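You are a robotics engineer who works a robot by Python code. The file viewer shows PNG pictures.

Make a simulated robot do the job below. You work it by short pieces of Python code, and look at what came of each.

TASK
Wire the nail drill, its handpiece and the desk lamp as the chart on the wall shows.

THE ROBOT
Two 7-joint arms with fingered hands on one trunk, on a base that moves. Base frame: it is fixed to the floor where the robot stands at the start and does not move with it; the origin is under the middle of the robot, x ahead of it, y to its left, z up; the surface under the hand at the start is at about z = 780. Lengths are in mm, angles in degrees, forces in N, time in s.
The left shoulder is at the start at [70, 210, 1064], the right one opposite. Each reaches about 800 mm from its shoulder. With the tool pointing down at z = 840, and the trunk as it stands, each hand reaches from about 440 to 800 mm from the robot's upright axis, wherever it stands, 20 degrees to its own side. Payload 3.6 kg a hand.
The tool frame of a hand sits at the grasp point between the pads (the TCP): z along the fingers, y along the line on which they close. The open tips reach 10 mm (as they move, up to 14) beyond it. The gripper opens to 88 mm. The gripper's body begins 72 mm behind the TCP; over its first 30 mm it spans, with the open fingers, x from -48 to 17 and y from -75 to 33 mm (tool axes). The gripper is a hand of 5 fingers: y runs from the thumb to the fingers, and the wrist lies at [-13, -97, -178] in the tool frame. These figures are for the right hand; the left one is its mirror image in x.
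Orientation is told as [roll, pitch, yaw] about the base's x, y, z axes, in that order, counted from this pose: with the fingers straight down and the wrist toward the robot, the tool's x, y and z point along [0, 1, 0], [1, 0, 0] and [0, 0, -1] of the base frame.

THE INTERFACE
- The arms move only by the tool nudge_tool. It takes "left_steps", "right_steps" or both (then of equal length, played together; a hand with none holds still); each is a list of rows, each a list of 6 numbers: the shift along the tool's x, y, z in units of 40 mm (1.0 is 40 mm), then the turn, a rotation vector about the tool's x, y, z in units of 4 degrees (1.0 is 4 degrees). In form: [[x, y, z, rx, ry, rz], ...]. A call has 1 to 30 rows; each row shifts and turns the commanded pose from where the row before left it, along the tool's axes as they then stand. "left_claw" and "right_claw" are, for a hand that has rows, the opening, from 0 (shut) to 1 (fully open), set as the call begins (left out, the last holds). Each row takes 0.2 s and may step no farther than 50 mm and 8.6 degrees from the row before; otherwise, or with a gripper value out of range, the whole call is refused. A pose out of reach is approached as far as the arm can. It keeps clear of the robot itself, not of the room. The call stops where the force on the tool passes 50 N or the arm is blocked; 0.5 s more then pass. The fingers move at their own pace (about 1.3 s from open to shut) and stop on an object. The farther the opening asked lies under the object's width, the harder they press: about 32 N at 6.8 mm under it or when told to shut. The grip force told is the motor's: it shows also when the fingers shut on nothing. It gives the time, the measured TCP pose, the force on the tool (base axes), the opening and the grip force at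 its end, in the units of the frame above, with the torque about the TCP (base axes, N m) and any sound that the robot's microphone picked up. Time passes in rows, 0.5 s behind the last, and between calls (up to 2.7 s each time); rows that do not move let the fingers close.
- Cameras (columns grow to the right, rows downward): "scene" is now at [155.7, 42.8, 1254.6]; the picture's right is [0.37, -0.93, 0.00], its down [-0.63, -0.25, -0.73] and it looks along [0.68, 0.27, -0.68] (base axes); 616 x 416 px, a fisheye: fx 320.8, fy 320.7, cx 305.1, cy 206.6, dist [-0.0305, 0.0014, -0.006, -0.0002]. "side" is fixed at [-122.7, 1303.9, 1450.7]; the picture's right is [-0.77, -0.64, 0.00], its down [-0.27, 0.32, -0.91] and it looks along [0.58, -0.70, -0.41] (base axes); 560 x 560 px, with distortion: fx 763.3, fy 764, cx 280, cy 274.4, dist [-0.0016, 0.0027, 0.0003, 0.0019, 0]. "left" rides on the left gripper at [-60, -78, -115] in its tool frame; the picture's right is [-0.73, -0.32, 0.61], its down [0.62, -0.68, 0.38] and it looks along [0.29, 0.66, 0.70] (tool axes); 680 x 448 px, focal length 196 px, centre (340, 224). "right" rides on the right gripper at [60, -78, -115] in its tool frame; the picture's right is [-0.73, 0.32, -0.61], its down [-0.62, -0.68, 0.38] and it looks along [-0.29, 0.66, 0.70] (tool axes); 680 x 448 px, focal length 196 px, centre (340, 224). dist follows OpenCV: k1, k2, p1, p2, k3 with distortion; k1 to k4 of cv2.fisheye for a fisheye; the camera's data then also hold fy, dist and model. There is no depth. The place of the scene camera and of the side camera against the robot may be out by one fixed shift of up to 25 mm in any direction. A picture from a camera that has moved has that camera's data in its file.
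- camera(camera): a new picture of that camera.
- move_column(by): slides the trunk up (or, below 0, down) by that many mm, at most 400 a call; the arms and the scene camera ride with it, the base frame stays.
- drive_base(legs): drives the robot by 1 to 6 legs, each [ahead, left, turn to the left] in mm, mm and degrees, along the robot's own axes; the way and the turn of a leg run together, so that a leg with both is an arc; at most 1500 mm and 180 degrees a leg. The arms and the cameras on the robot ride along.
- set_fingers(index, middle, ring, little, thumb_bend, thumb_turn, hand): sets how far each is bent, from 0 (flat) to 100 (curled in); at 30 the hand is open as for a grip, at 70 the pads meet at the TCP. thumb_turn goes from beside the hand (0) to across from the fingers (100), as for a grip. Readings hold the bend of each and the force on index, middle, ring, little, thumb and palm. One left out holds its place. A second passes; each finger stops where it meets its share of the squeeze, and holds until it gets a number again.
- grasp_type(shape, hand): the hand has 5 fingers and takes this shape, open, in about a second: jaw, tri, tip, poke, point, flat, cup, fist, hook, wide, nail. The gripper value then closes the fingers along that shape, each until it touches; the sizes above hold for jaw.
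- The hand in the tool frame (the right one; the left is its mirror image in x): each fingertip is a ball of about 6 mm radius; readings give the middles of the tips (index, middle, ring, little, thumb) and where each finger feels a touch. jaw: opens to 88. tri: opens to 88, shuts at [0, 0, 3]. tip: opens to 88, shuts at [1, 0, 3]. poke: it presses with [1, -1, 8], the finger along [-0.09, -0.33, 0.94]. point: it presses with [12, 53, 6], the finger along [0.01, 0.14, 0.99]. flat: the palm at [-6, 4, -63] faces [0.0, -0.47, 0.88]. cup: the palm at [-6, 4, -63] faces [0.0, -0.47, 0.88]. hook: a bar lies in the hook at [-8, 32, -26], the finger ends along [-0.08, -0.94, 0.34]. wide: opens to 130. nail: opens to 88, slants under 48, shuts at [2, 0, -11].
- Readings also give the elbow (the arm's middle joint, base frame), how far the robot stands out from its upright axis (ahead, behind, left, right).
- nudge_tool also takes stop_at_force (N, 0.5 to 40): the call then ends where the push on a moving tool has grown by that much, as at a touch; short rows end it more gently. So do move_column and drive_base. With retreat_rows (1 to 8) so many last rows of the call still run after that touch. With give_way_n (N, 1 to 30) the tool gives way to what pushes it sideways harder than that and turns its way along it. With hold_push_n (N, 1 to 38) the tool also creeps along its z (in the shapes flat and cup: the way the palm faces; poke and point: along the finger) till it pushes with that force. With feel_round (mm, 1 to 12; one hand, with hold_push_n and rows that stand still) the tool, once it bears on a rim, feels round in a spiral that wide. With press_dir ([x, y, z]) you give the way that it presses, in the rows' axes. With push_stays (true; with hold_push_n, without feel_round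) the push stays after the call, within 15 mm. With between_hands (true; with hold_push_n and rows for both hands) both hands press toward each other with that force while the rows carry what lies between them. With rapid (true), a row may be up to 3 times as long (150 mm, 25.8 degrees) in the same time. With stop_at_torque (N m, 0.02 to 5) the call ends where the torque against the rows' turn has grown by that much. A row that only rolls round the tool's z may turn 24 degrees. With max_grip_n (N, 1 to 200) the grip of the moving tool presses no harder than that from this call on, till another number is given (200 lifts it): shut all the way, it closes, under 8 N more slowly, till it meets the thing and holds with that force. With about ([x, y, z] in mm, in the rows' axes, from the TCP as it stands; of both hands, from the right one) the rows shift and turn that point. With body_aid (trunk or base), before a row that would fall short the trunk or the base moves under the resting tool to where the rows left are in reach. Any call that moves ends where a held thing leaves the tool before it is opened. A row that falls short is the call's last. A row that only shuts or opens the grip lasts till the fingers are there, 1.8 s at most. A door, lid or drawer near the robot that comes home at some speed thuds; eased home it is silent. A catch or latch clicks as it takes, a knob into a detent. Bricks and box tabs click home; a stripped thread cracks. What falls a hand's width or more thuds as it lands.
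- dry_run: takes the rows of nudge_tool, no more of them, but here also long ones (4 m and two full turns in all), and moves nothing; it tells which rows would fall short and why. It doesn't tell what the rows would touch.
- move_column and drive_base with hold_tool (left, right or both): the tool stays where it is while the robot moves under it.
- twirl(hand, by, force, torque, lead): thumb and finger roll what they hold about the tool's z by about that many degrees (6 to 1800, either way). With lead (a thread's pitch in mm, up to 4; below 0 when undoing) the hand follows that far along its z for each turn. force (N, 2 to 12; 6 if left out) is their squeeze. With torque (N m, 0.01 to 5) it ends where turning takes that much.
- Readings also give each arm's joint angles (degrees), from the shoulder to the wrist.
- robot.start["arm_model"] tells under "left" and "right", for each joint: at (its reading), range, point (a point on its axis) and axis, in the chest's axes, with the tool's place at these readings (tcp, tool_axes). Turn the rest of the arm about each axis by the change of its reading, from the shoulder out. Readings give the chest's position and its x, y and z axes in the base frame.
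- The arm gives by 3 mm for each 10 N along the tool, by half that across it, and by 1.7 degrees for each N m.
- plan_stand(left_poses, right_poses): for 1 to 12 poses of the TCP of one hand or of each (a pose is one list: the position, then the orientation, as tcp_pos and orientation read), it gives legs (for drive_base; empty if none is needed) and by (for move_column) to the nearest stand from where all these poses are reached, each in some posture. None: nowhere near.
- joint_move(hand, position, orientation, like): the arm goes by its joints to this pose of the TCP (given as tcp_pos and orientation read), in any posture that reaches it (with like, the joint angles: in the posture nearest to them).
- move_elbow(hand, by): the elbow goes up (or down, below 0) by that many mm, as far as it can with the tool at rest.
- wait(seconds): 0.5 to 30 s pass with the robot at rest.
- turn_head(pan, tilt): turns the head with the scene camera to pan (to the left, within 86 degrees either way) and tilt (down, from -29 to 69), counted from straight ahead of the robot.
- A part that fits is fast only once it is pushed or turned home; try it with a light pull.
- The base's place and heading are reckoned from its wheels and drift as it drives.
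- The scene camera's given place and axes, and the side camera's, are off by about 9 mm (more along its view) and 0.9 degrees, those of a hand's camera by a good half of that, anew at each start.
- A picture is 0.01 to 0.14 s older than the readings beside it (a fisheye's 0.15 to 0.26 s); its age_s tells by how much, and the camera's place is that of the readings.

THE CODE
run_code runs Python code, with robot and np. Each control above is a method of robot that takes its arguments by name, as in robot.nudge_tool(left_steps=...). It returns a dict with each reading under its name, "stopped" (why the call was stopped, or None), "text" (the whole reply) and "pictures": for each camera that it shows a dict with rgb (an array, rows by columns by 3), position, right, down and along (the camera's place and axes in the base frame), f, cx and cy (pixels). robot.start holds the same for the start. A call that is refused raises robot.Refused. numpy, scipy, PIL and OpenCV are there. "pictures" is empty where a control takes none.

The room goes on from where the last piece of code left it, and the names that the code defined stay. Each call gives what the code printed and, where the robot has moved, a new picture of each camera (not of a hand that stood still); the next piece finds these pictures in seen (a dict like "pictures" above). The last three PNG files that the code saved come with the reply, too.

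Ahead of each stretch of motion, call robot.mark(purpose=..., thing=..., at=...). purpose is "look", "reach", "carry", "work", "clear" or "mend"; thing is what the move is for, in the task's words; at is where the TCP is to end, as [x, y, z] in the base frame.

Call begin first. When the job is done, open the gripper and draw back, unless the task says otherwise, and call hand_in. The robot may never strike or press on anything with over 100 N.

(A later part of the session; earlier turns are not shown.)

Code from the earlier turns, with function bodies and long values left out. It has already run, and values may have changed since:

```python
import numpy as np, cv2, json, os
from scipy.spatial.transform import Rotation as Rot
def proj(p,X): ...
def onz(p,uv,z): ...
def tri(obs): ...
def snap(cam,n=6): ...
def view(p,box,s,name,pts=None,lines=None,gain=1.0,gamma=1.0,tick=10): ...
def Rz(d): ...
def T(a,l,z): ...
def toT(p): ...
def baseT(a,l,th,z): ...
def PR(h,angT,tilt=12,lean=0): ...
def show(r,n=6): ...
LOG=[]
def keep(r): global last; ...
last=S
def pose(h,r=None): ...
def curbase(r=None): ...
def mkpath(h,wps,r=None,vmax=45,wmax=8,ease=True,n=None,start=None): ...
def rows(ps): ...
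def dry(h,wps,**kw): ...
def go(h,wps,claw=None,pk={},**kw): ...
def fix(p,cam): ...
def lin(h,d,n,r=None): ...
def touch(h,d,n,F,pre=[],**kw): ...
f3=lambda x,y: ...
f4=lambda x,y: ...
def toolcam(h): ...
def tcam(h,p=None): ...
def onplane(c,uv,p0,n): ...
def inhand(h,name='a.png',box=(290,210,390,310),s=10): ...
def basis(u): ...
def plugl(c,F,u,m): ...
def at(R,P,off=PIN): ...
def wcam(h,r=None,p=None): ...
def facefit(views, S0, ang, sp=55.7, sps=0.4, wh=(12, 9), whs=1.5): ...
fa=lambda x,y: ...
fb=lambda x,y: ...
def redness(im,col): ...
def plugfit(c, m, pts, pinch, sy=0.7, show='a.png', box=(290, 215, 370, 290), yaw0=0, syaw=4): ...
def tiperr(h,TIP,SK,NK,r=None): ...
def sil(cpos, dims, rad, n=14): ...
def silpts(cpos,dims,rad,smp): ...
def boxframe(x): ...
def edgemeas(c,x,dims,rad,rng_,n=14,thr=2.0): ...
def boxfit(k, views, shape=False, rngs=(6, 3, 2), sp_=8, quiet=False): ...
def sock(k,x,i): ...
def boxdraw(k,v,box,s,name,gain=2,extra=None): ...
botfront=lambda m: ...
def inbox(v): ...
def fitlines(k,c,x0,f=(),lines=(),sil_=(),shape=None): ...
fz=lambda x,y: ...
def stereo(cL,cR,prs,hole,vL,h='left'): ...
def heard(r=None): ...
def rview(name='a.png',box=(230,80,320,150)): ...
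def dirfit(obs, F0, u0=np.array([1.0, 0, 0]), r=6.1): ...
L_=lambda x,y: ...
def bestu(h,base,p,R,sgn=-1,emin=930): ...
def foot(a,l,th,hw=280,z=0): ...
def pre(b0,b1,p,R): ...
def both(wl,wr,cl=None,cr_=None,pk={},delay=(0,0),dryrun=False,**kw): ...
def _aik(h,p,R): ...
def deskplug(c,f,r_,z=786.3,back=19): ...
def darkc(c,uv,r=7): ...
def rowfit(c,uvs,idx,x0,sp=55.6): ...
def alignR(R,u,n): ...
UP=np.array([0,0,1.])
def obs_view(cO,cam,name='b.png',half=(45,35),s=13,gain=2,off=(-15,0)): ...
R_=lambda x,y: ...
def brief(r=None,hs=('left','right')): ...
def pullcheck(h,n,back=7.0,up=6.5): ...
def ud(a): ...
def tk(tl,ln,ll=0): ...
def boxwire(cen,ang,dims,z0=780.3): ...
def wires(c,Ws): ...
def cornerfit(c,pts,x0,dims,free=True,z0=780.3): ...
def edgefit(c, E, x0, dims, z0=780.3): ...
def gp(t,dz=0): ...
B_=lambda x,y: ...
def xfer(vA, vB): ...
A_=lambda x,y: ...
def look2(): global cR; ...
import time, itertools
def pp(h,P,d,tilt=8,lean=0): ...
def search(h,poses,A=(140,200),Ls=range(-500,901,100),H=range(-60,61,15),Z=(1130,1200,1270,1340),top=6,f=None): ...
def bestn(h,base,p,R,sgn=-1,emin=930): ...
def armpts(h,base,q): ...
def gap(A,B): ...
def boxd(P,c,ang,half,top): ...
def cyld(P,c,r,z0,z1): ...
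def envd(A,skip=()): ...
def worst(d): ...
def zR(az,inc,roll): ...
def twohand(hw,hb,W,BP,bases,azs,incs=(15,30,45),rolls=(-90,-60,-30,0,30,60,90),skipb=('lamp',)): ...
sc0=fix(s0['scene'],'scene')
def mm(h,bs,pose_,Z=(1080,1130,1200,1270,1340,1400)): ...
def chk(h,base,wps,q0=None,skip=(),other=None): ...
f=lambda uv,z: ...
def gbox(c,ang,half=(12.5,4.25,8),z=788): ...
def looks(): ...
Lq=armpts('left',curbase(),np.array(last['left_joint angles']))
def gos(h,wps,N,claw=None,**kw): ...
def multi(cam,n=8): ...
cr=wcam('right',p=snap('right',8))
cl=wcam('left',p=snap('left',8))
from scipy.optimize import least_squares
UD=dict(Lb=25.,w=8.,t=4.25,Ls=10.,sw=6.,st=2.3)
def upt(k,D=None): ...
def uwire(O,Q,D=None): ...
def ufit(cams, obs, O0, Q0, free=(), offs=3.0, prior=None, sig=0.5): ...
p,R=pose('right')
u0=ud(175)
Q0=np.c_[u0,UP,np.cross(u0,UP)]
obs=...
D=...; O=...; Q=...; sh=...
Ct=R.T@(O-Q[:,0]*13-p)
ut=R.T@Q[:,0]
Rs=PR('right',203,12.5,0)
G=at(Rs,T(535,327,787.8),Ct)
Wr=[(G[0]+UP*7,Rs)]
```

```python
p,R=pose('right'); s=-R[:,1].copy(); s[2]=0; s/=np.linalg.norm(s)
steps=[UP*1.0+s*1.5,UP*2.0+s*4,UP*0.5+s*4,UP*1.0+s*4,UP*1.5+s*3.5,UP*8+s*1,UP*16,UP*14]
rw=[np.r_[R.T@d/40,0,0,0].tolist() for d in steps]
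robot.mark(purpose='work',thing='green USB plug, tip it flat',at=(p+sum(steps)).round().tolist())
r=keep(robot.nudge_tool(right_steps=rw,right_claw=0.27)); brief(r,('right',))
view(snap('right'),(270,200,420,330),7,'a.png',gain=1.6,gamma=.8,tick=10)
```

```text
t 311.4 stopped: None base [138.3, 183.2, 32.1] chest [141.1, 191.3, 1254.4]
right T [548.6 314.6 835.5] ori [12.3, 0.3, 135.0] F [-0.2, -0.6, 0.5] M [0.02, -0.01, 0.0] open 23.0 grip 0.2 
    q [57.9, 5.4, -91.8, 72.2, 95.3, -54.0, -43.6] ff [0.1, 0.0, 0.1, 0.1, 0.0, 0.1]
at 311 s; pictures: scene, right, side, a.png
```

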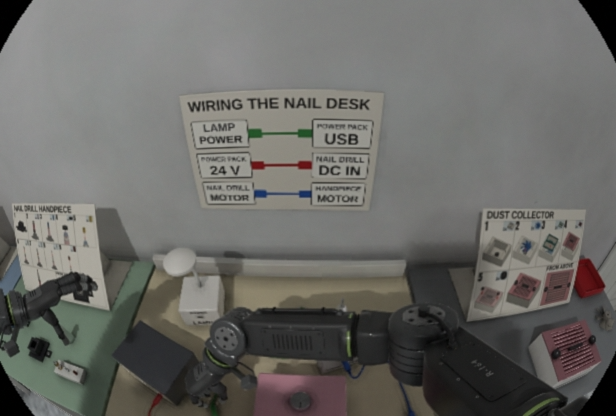

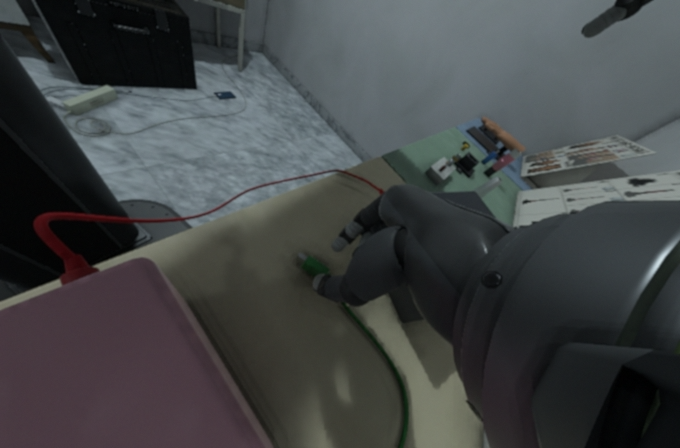

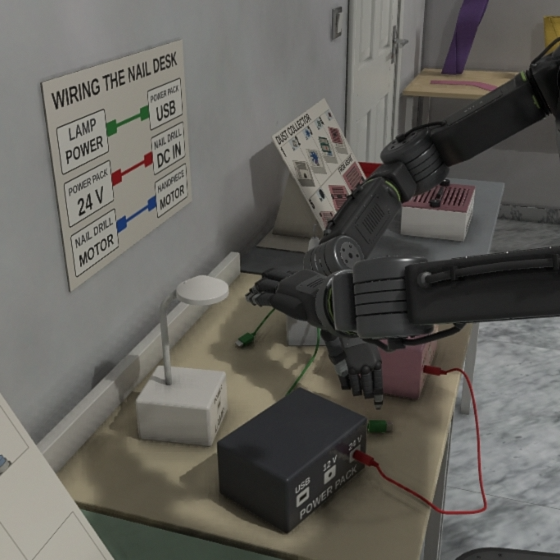

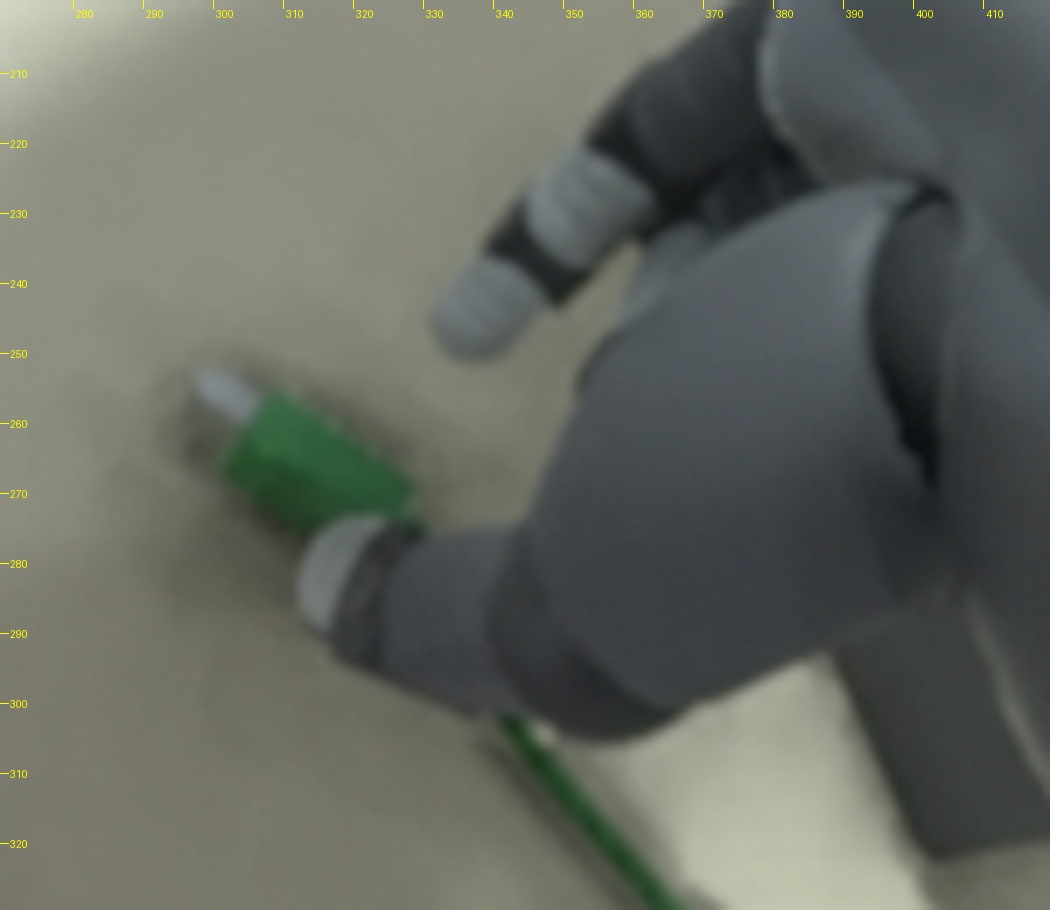

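```python
cr=wcam('right',p=snap('right',8))
view(cr,(290,245,340,285),20,'a.png',gain=2.0,gamma=.8,tick=5)
print(last['right_fingertips'])
print(toT(onz(cr,[(308,257.5),(326.5,271)],795.3)[0]),toT(onz(cr,[(308,257.5),(326.5,271)],795.3)[1]))
p0=LOG[-2]['right_tcp_pos']; print(toT(np.array(p0)+R@[19,-2,3]),toT(np.array(p0)+R@[-6,-2,3]))
```

```text
[[-0.3, 17.7, 4.0], [-6.6, -3.3, -39.7], [-20.9, -5.6, -47.0], [-30.0, -6.7, -52.4], [-0.5, -19.0, 3.3]]
[527.   321.11 795.3 ] [548.46 327.53 795.3 ]
[523.84 321.9  792.66] [546.29 331.5  787.29]
at 311 s; pictures: a.png
```

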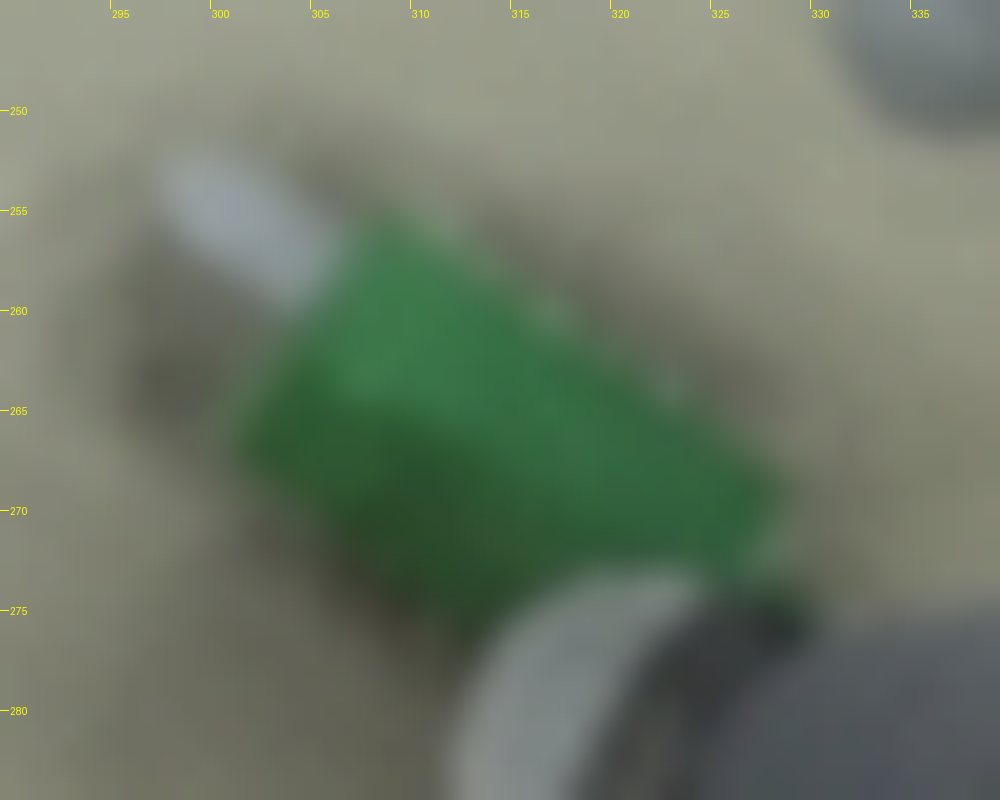

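```python
p,R=pose('right'); IX=np.array([3.9,15.7,3.6]); C=T(537.5,324.3,792.3); s=ud(286.6)
A=at(R,C-s*13.5,IX); 
W1=[(A[0]+UP*14,R),A]
rw=rows(mkpath('right',W1,n=4))+[np.r_[R.T@d/40,0,0,0].tolist() for d in [s*4,s*5,s*5,s*4+UP*0.5,s*2+UP*3,UP*12,UP*18]]
robot.mark(purpose='mend',thing='green USB plug, tip it flat',at=(A[0]+s*20+UP*33).round().tolist())
r=keep(robot.nudge_tool(right_steps=rw)); brief(r,('right',))
view(snap('right'),(270,200,420,330),7,'a.png',gain=1.6,gamma=.8,tick=10)
```

```text
t 314.1 stopped: None base [138.3, 183.2, 32.1] chest [141.2, 191.1, 1254.5]
right T [548.4 305.6 829.1] ori [12.3, 0.3, 134.9] F [-1.2, 0.1, 0.7] M [-0.03, 0.0, 0.0] open 23.0 grip 0.1 
    q [57.5, 6.8, -92.4, 72.8, 95.7, -53.3, -44.6] ff [0.0, 0.0, 0.0, 0.0, 0.0, 0.1]
at 314 s; pictures: scene, right, side, a.png
```

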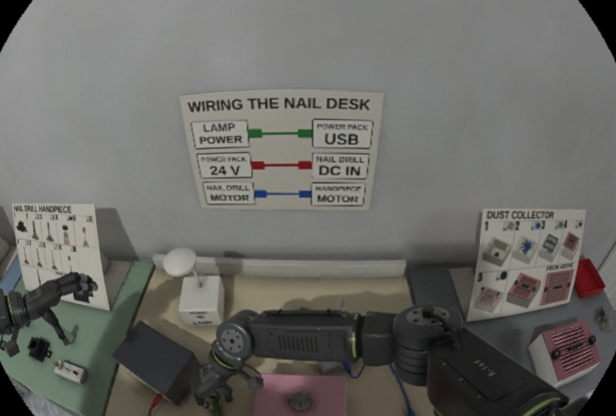

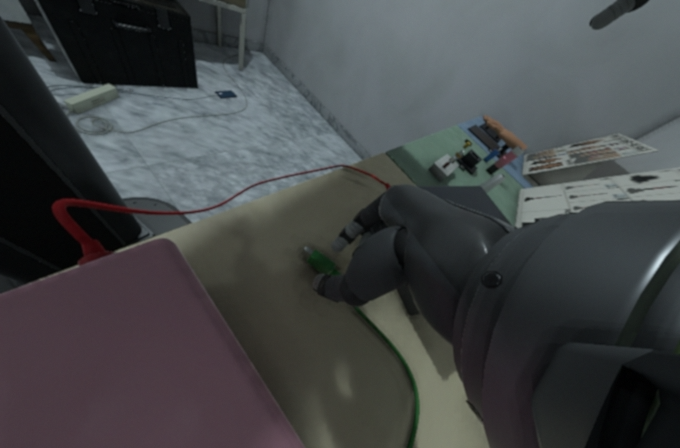

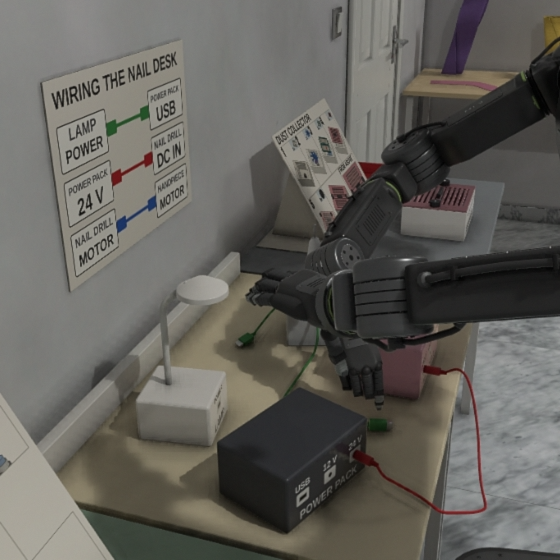

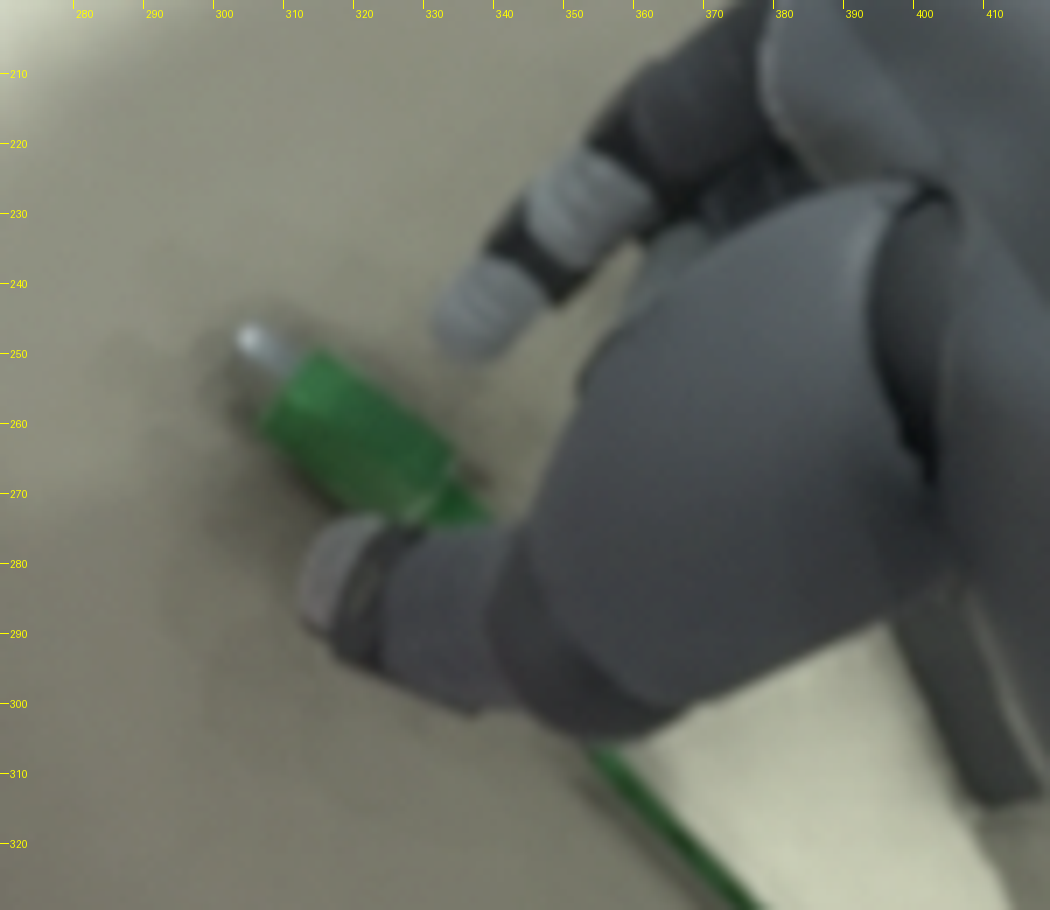

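```python
cr=wcam('right',p=snap('right',8))
view(cr,(295,238,345,278),20,'a.png',gain=2.0,gamma=.8,tick=5)
print([toT(x) for x in onz(cr,[(313,252.5),(332,267)],795.3)])
sd=fix(snap('side',8),'side'); view(sd,(220,280,400,450),6,'b.png',gain=1.3,tick=10)
cl=wcam('left',p=snap('left',8)); view(cl,(410,140,590,310),6,'c.png',gain=1.3,tick=10)
```

```text
[array([526.6 , 316.22, 795.3 ]), array([548.87, 322.3 , 795.3 ])]
at 314 s; pictures: a.png, b.png, c.png
```

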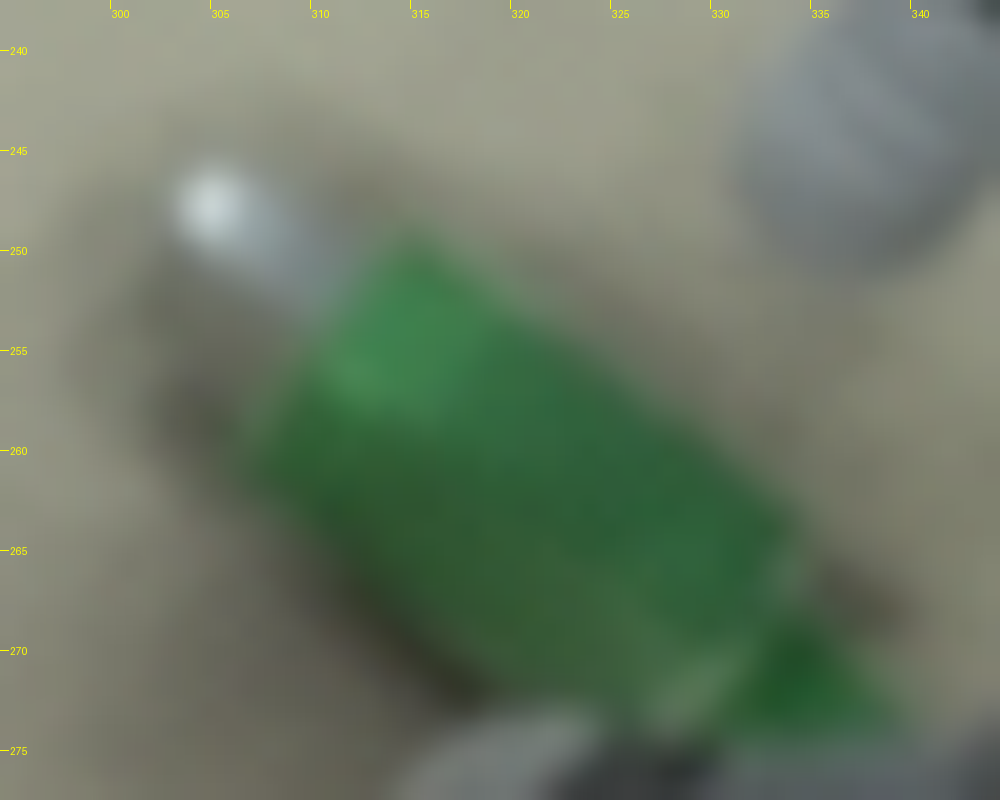

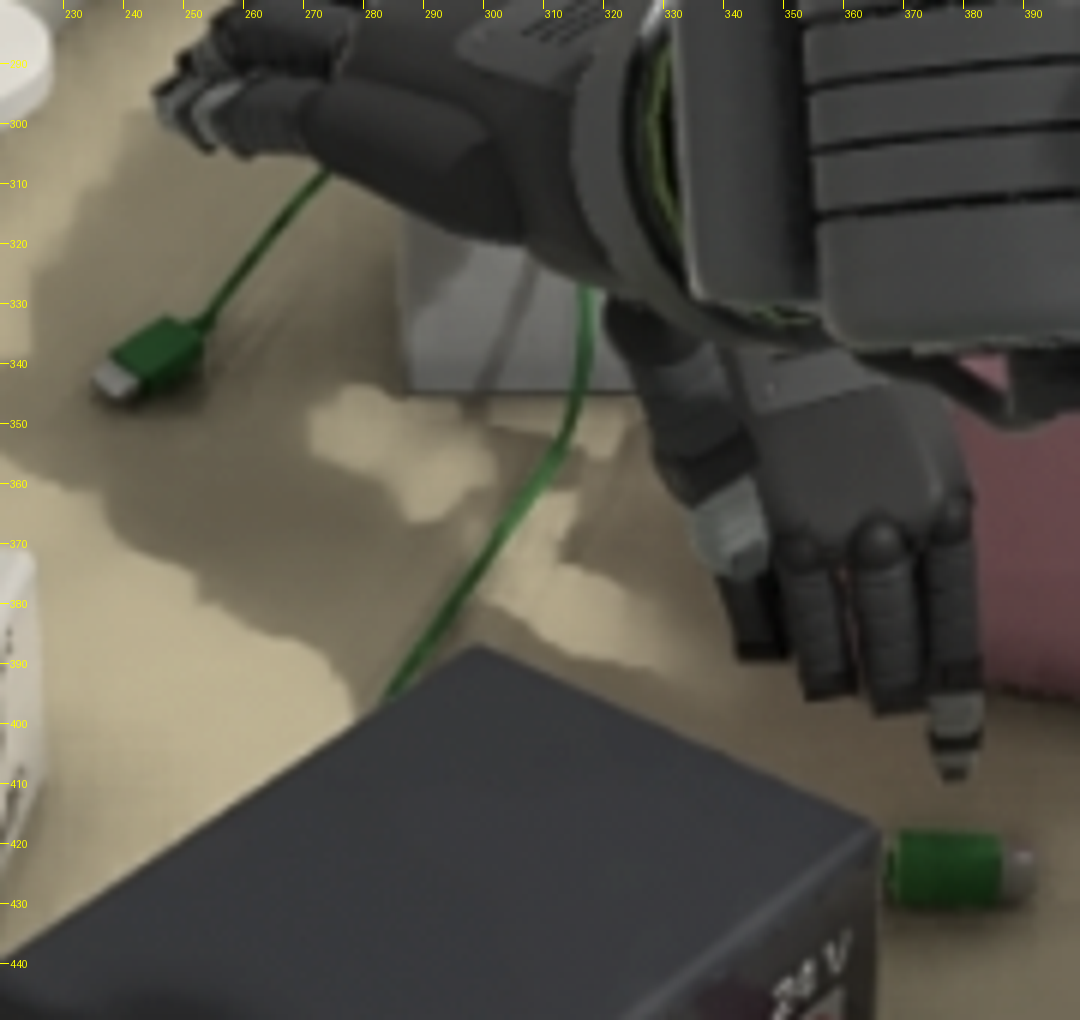

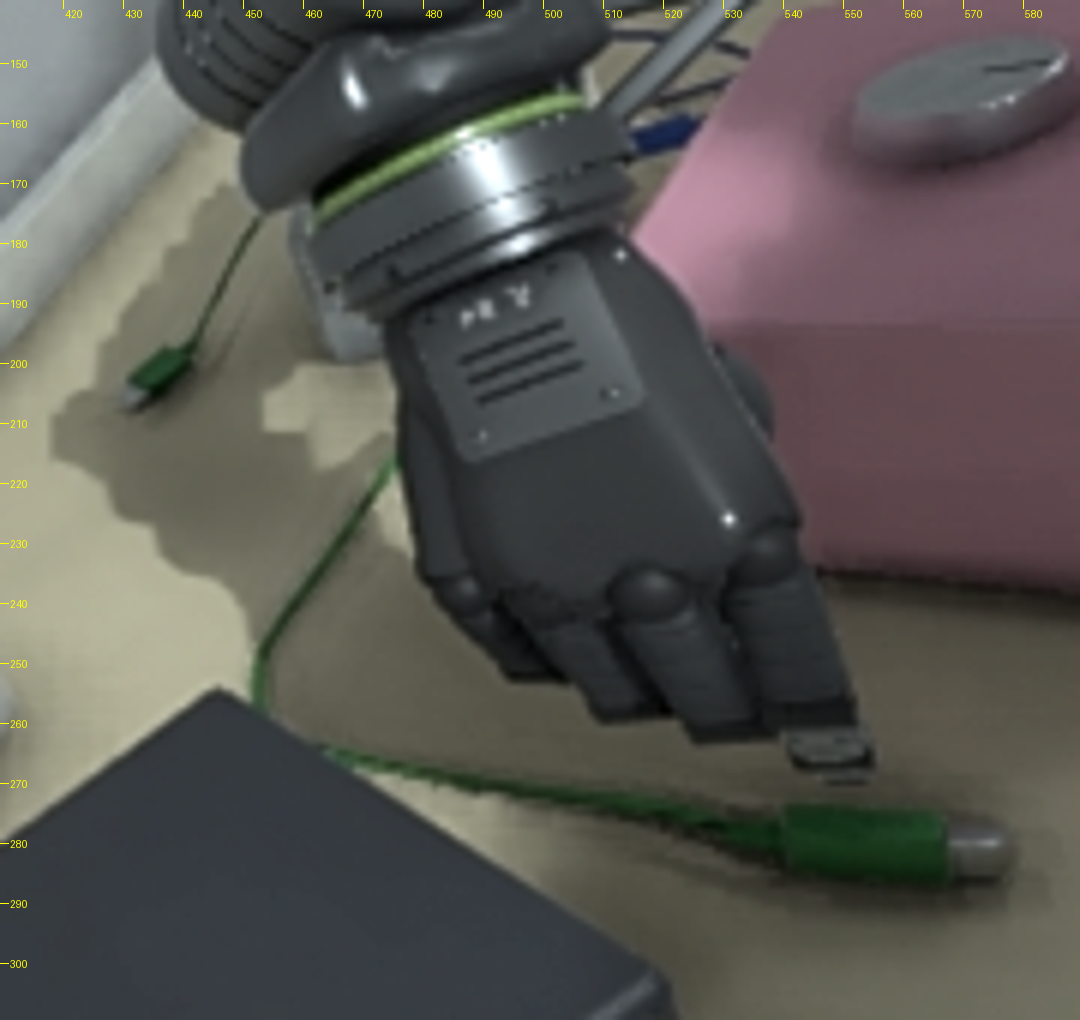

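```python
sc=fix(snap('scene',8),'scene'); view(sc,(0,190,170,400),5,'a.png',gain=1.2,tick=10)
view(sc0,(0,80,130,290),5,'b.png',gain=1.2,tick=10)
view(cr,(420,110,680,240),4,'c.png',gain=1.3,tick=20)
```

```text
at 314 s; pictures: a.png, b.png, c.png
```

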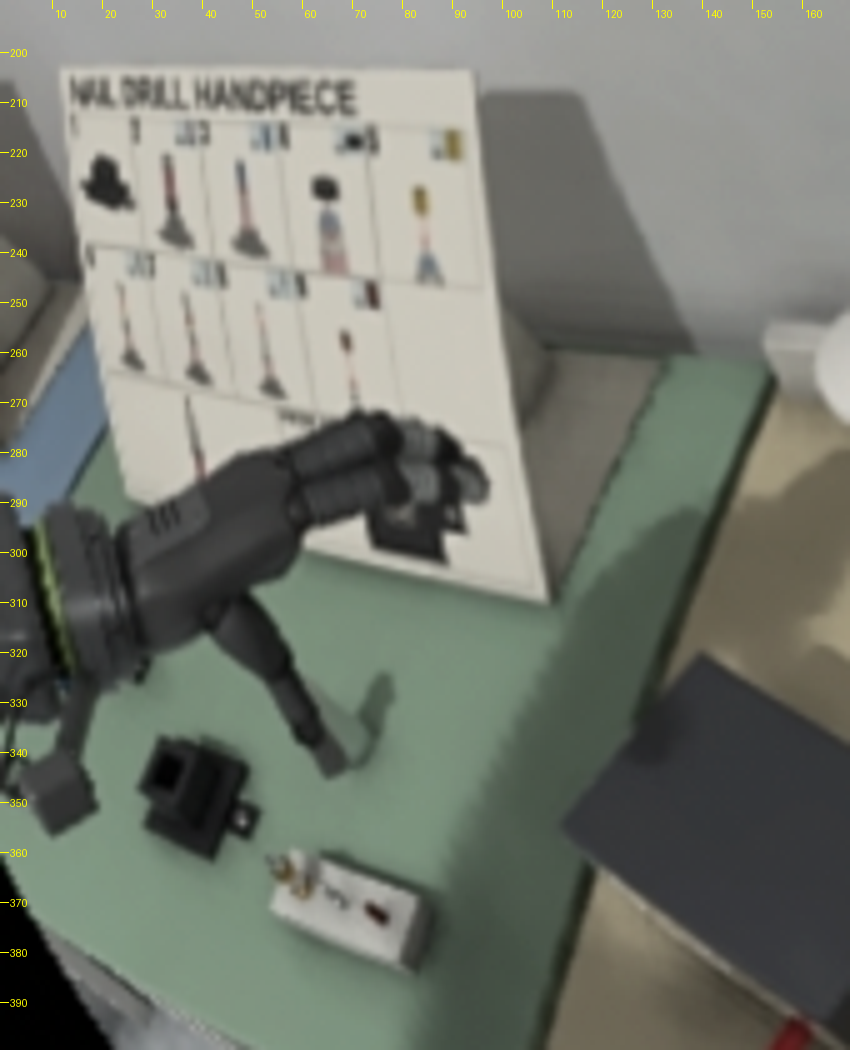

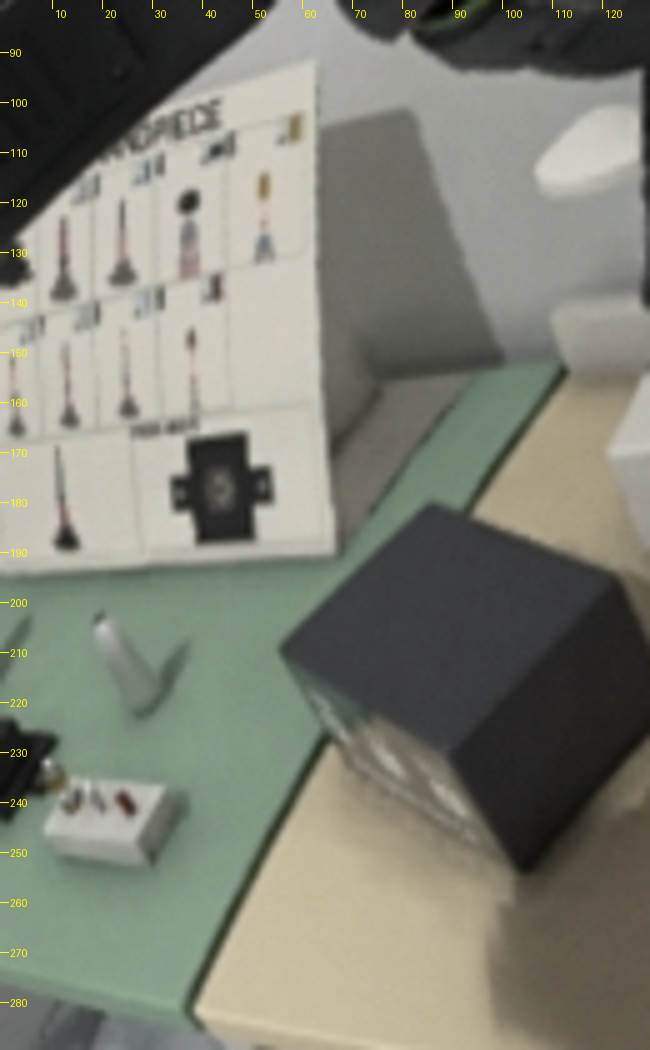

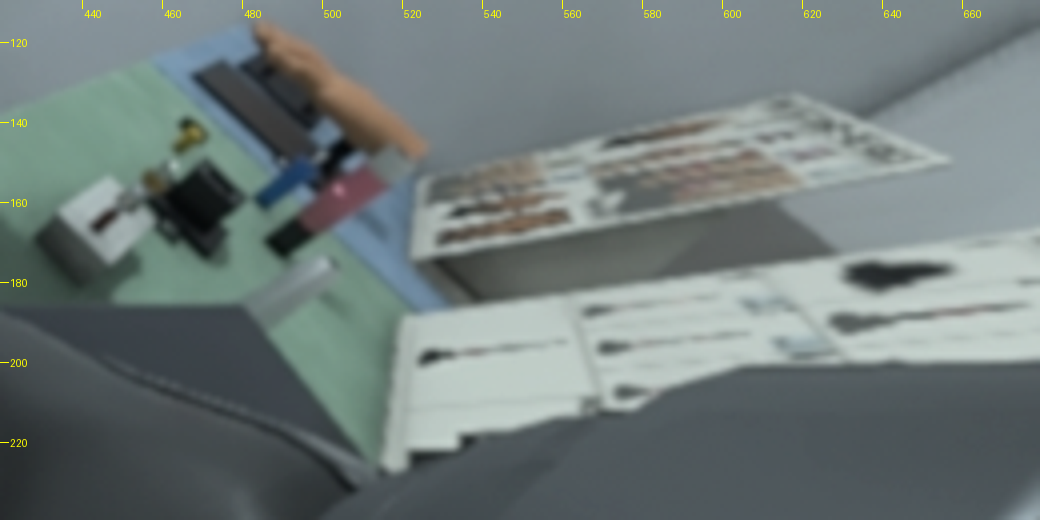

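```python
BR=onz(sc,[(110,310.5)],780)[0]; print('BR',toT(BR))
X,e=tri([(sc,(94.5,203.5)),(sc0,(62.5,91.5))]); print('TR',toT(X),e)
X2=onplane(sc,[(94.5,203.5)],BR,ud(90))[0] if True else None; print(toT(X2))
print('items',[toT(x).round() for x in onz(sc,[(70,341),(70,373),(40,350)],780)])
_envd=envd
def envd(A,skip=()):
    o=_envd(A,skip); P,r=A; t=P@Rz(21.8)
    a0=np.array([760,780.]); a1=np.array([toT(X2)[0],toT(X2)[2]]); d=(a1-a0); Ln=np.linalg.norm(d); d/=Ln
    q=t[:,[0,2]]-a0; s=np.clip(q@d,0,Ln); dd=np.linalg.norm(q-s[:,None]*d,axis=1)
    o['board']=(np.hypot(dd,np.maximum(668-t[:,1],0))-r).min()
    o['cone']=(cyld(P,(645,765),14,780,870)-r).min(); o['tray']=(cyld(P,(555,700),55,780,850)-r).min()
    return o
from scipy.optimize import differential_evolution, minimize
def score2(x,hw,hb,verbose=False):
    a,l,th,z,tilt,ba,bl,az,inc,ro=x
    b=baseT(a,l,th,z); W=pp(hw,T(750,386,820),7.8,tilt); r=bestn(hw,b,*W)
    if r[0]<-50: return 200
    P_=T(823.5,396,848)+ud(7.8)*ba+ud(97.8)*bl; R=zR(az,inc,ro); s=bestn(hb,b,P_+R[:,2]*4,R,sgn=0)
    if s[0]<-50: return 100-r[0]
    A=armpts(hw,b,r[1]); Bq=armpts(hb,b,s[1]); g=gap(A,Bq); eb=envd(Bq,('lamp',)); ea=envd(A,('lamp',))
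    if verbose: print(np.round(x),'margins',round(r[0]),round(s[0]),'gap',round(g),worst(ea),worst(eb),r[1].round(),s[1].round())
    return -min(r[0],s[0],g/2,min(eb.values()),min(ea.values())+5)
t=time.time()
for hw,hb,bd in(('left','right',[(120,205),(-100,250),(-15,45),(1080,1400),(8,26),(-10,45),(-40,-10),(20,130),(0,60),(-120,120)]),
               ('right','left',[(120,190),(480,850),(-45,15),(1080,1400),(8,26),(-10,45),(10,40),(-130,-20),(0,60),(-120,120)])):
    s=differential_evolution(score2,bd,args=(hw,hb),popsize=14,maxiter=110,seed=1,tol=0,polish=False); print(hw,-s.fun); score2(s.x,hw,hb,True)
print(time.time()-t)
```

```text
BR [770.89 677.61 780.  ]
TR [ 922.48  684.38 1038.66] [[-0.4, 0.1], [0.3, -0.1]]
[ 917.24  677.61 1043.1 ]
items [array([641., 774., 780.]), array([547., 731., 780.]), array([578., 878., 780.])]
left 9.336547923821968
[ 162.   98.   19. 1102.   24.   39.  -40.   49.   58.   -4.] margins 10 9 gap 19 ('pack', 11) ('pen', 12) [  97.   -1. -136.   63.   78.  -71.  159.] [  77.    0. -134.   34.  117.   39.    1.]
right 17.152959808357338
[ 176.  743.  -28. 1125.   14.   39.   39.  -74.   44.  -20.] margins 17 20 gap 34 ('pack', 14) ('cone', 18) [  90.   -2. -128.   52.   71.  -64.  127.] [ 46.  -3.  -3.  45.  71. -32. -59.]
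243.03075575828552
at 314 s; pictures: none, as the robot has not moved
```

```python
print([toT(x).round(1) for x in onz(sd,[(235.5,344.5),(241,341),(250.5,335)],785)],[toT(x).round(1) for x in onz(cl,[(430.5,206),(434,203),(440,198.5)],785)])
p,R=pose('right')
Wr=[(T(570,305,900),PR('right',190,12,0)),(T(680,265,945),PR('right',130,10,0)),(T(770,190,915),PR('right',75,8,0)),(T(790,160,880),PR('right',58,8,0))]
rr=chk('right',curbase(),[(p,R)]+Wr+[(T(810,140,778),PR('right',50,3,0))],q0=np.array(last['right_joint angles']),other=Lq); show(rr,6)
dry('right',Wr)
```

```text
[array([831.4, 164.2, 785. ]), array([826.7, 149.5, 785. ]), array([818.2, 123.8, 785. ])] [array([836.6, 150.2, 785. ]), array([832.9, 136.3, 785. ]), array([824.8, 115.4, 785. ])]
margin 15 end q [  70    0 -125   46   57  -63  124] {'pen': (10, 1.0), 'holder': (4, 1.0), 'pink': (34, 0.03), 'pack': (35, 0.0), 'desk': (2, 1.0)}
margin 15.1
[[  61    7  -97   73  100  -50  -45]
 [  77   17 -105   92   87  -34    3]
 [  80   23 -104   99   54  -42   56]
 [  90   19 -118   98   43  -54  105]
 [  92   11 -127   86   53  -64  129]
 [  70    0 -125   46   57  -63  124]]
20 rows: every row is in reach
right fingertips at the last pose, as now bent (base frame): [[693.0, 441.0, 875.0], [670.0, 431.0, 917.0], [664.0, 417.0, 922.0], [662.0, 408.0, 926.0], [656.0, 447.0, 876.0]]
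at 314 s; pictures: scene, side
```

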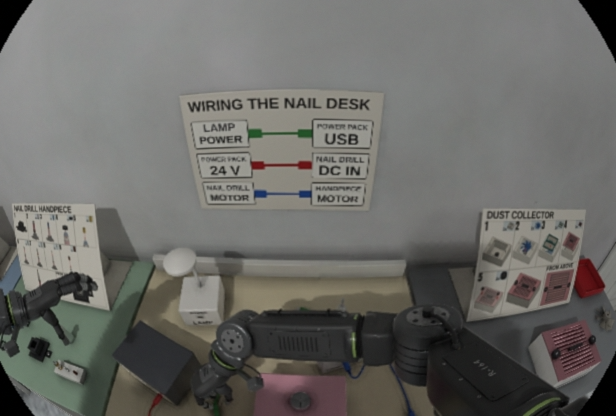

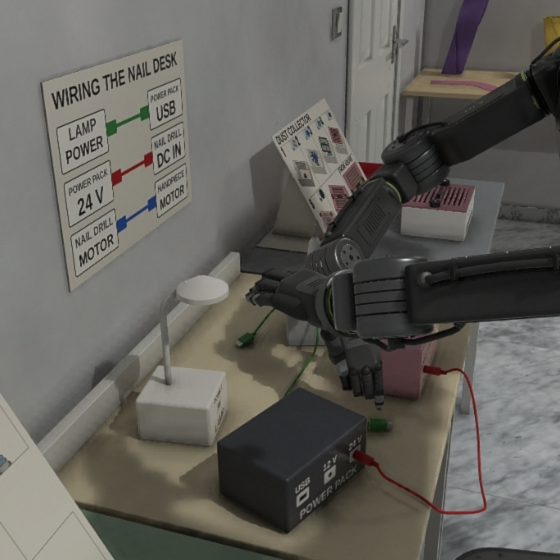

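```python
Wr=[(T(570,305,900),PR('right',192,12,0)),(T(685,265,945),PR('right',135,10,0)),(T(785,185,925),PR('right',88,8,0)),(T(812,155,890),PR('right',76,8,0))]
rr=chk('right',curbase(),[(p,R)]+Wr,q0=np.array(last['right_joint angles']),other=Lq)
robot.mark(purpose='reach',thing='green USB plug for the lamp',at=Wr[-1][0].round().tolist())
r=go('right',Wr)
r=keep(robot.grasp_type(shape='nail',hand='right')); brief(r,('right',))
cr=wcam('right',p=snap('right',8)); view(cr,(230,200,450,420),4.5,'a.png',gain=1.6,gamma=.8,tick=20)
sc=fix(snap('scene',8),'scene'); view(sc,(160,240,400,416),4,'b.png',gain=1.2,tick=20)
cl=wcam('left',p=snap('left',8)); view(cl,(410,140,590,310),6,'c.png',gain=1.3,tick=10)
```

```text
margin 24 end q [  87   17 -122   81   47  -57  116] {'pen': (29, 1.0), 'pink': (34, 0.04), 'pack': (35, 0.0)}
t 318.3 stopped: None base [138.3, 183.2, 32.1] chest [140.4, 190.0, 1253.8]
right T [814.  154.7 890.3] ori [8.1, 0.3, 8.2] F [0.5, 0.5, -0.6] M [0.0, 0.02, 0.0] open 23.0 grip 0.0 
    q [61.4, 22.3, -82.0, 80.4, 27.4, -72.4, 92.8] ff [0.0, 0.1, 0.0, 0.0, 0.1, 0.0]
t 319.2 stopped: None base [138.3, 183.2, 32.1] chest [140.5, 189.9, 1253.8]
right T [813.7 154.9 889.9] ori [8.1, 0.3, 8.2] F [-0.3, 0.2, -0.1] M [0.03, 0.0, 0.02] open 82.9 grip 0.0 
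    q [61.4, 22.3, -82.1, 80.4, 27.3, -72.4, 92.9] ff [0.0, 0.0, 0.0, 0.0, 0.0, 0.0]
at 319 s; pictures: scene, right, side, a.png, b.png, c.png
```

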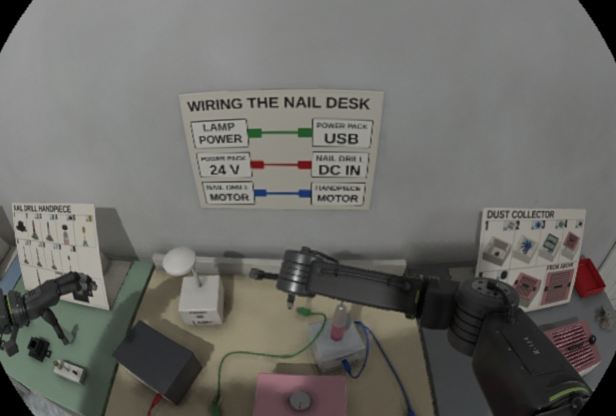

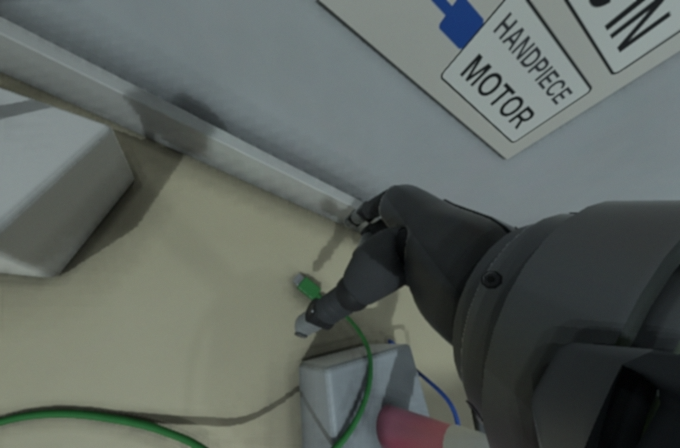

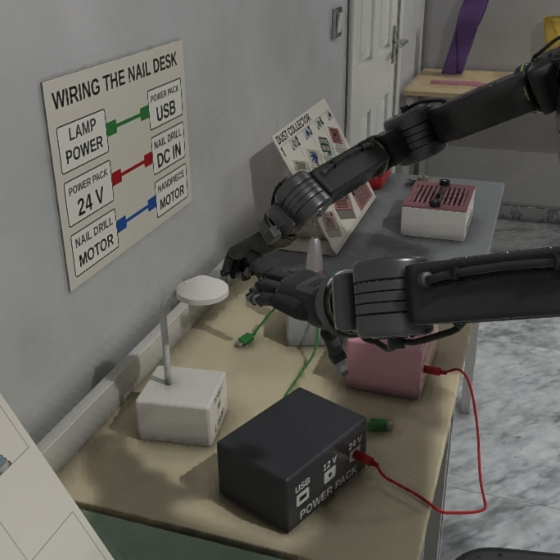

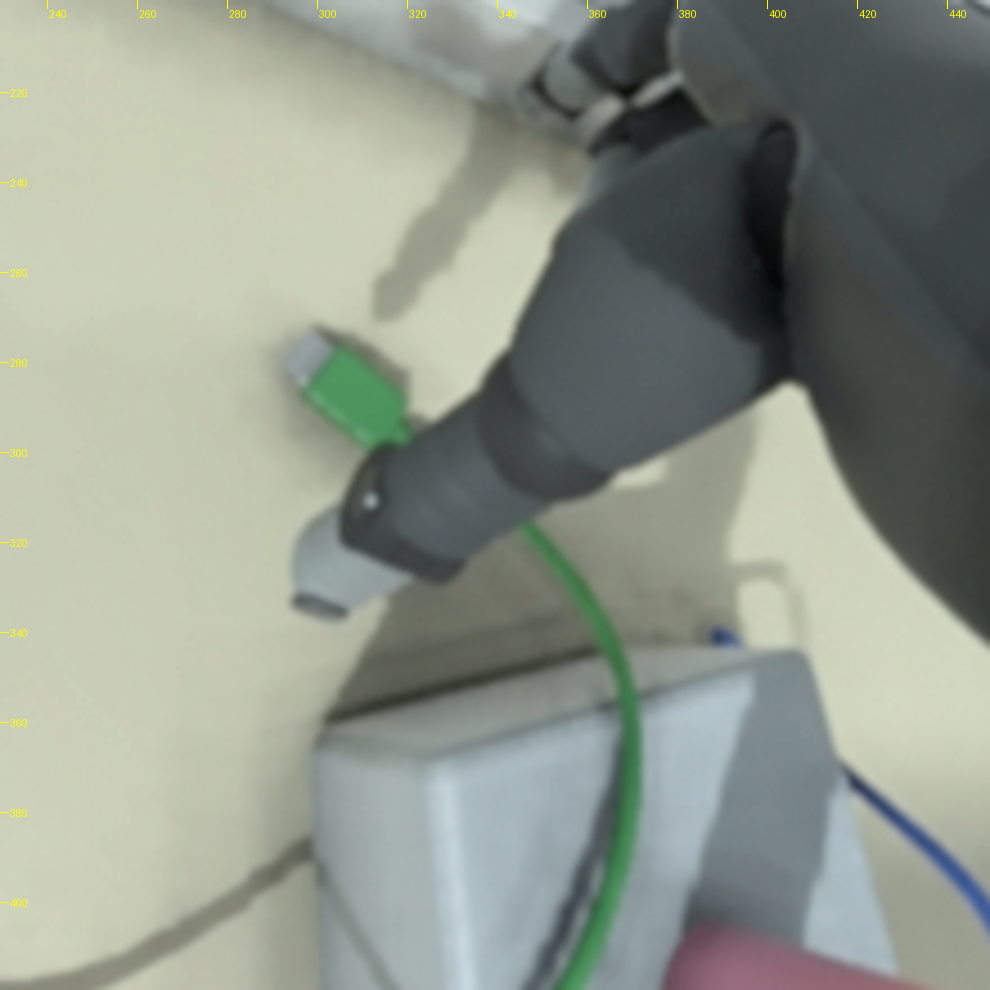

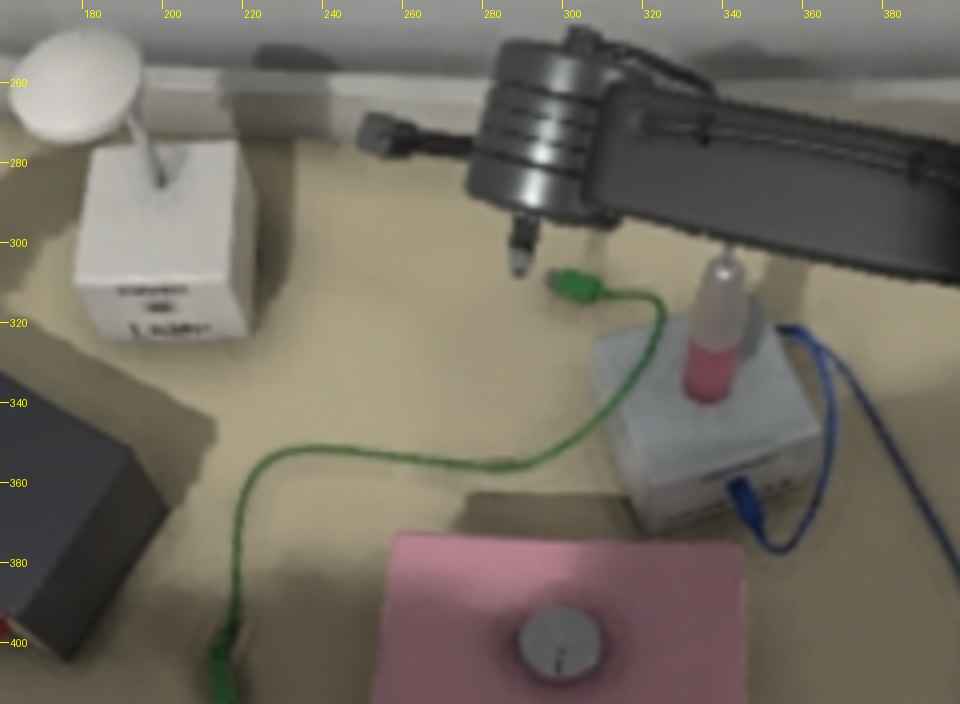

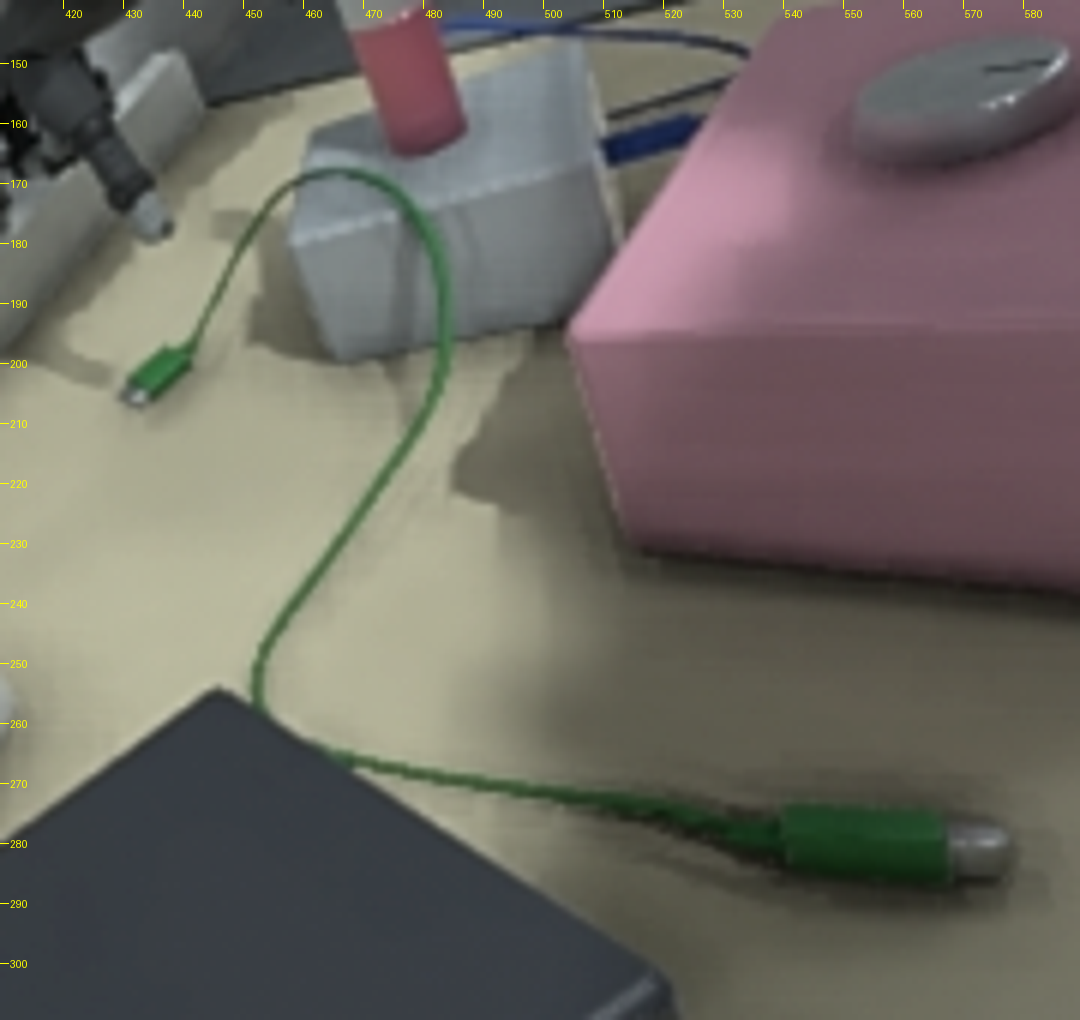

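```python
cr=wcam('right',p=snap('right',12)); cl=wcam('left',p=snap('left',16)); sd=fix(snap('side',12),'side')
view(cr,(286,266,330,306),22,'a.png',gain=1.6,gamma=.8,tick=5)
view(cl,(424,188,450,212),36,'b.png',gain=1.3,gamma=.9,tick=5)
view(sd,(230,324,262,352),30,'c.png',gain=1.3,gamma=.9,tick=5)
```

```text
at 319 s; pictures: a.png, b.png, c.png
```

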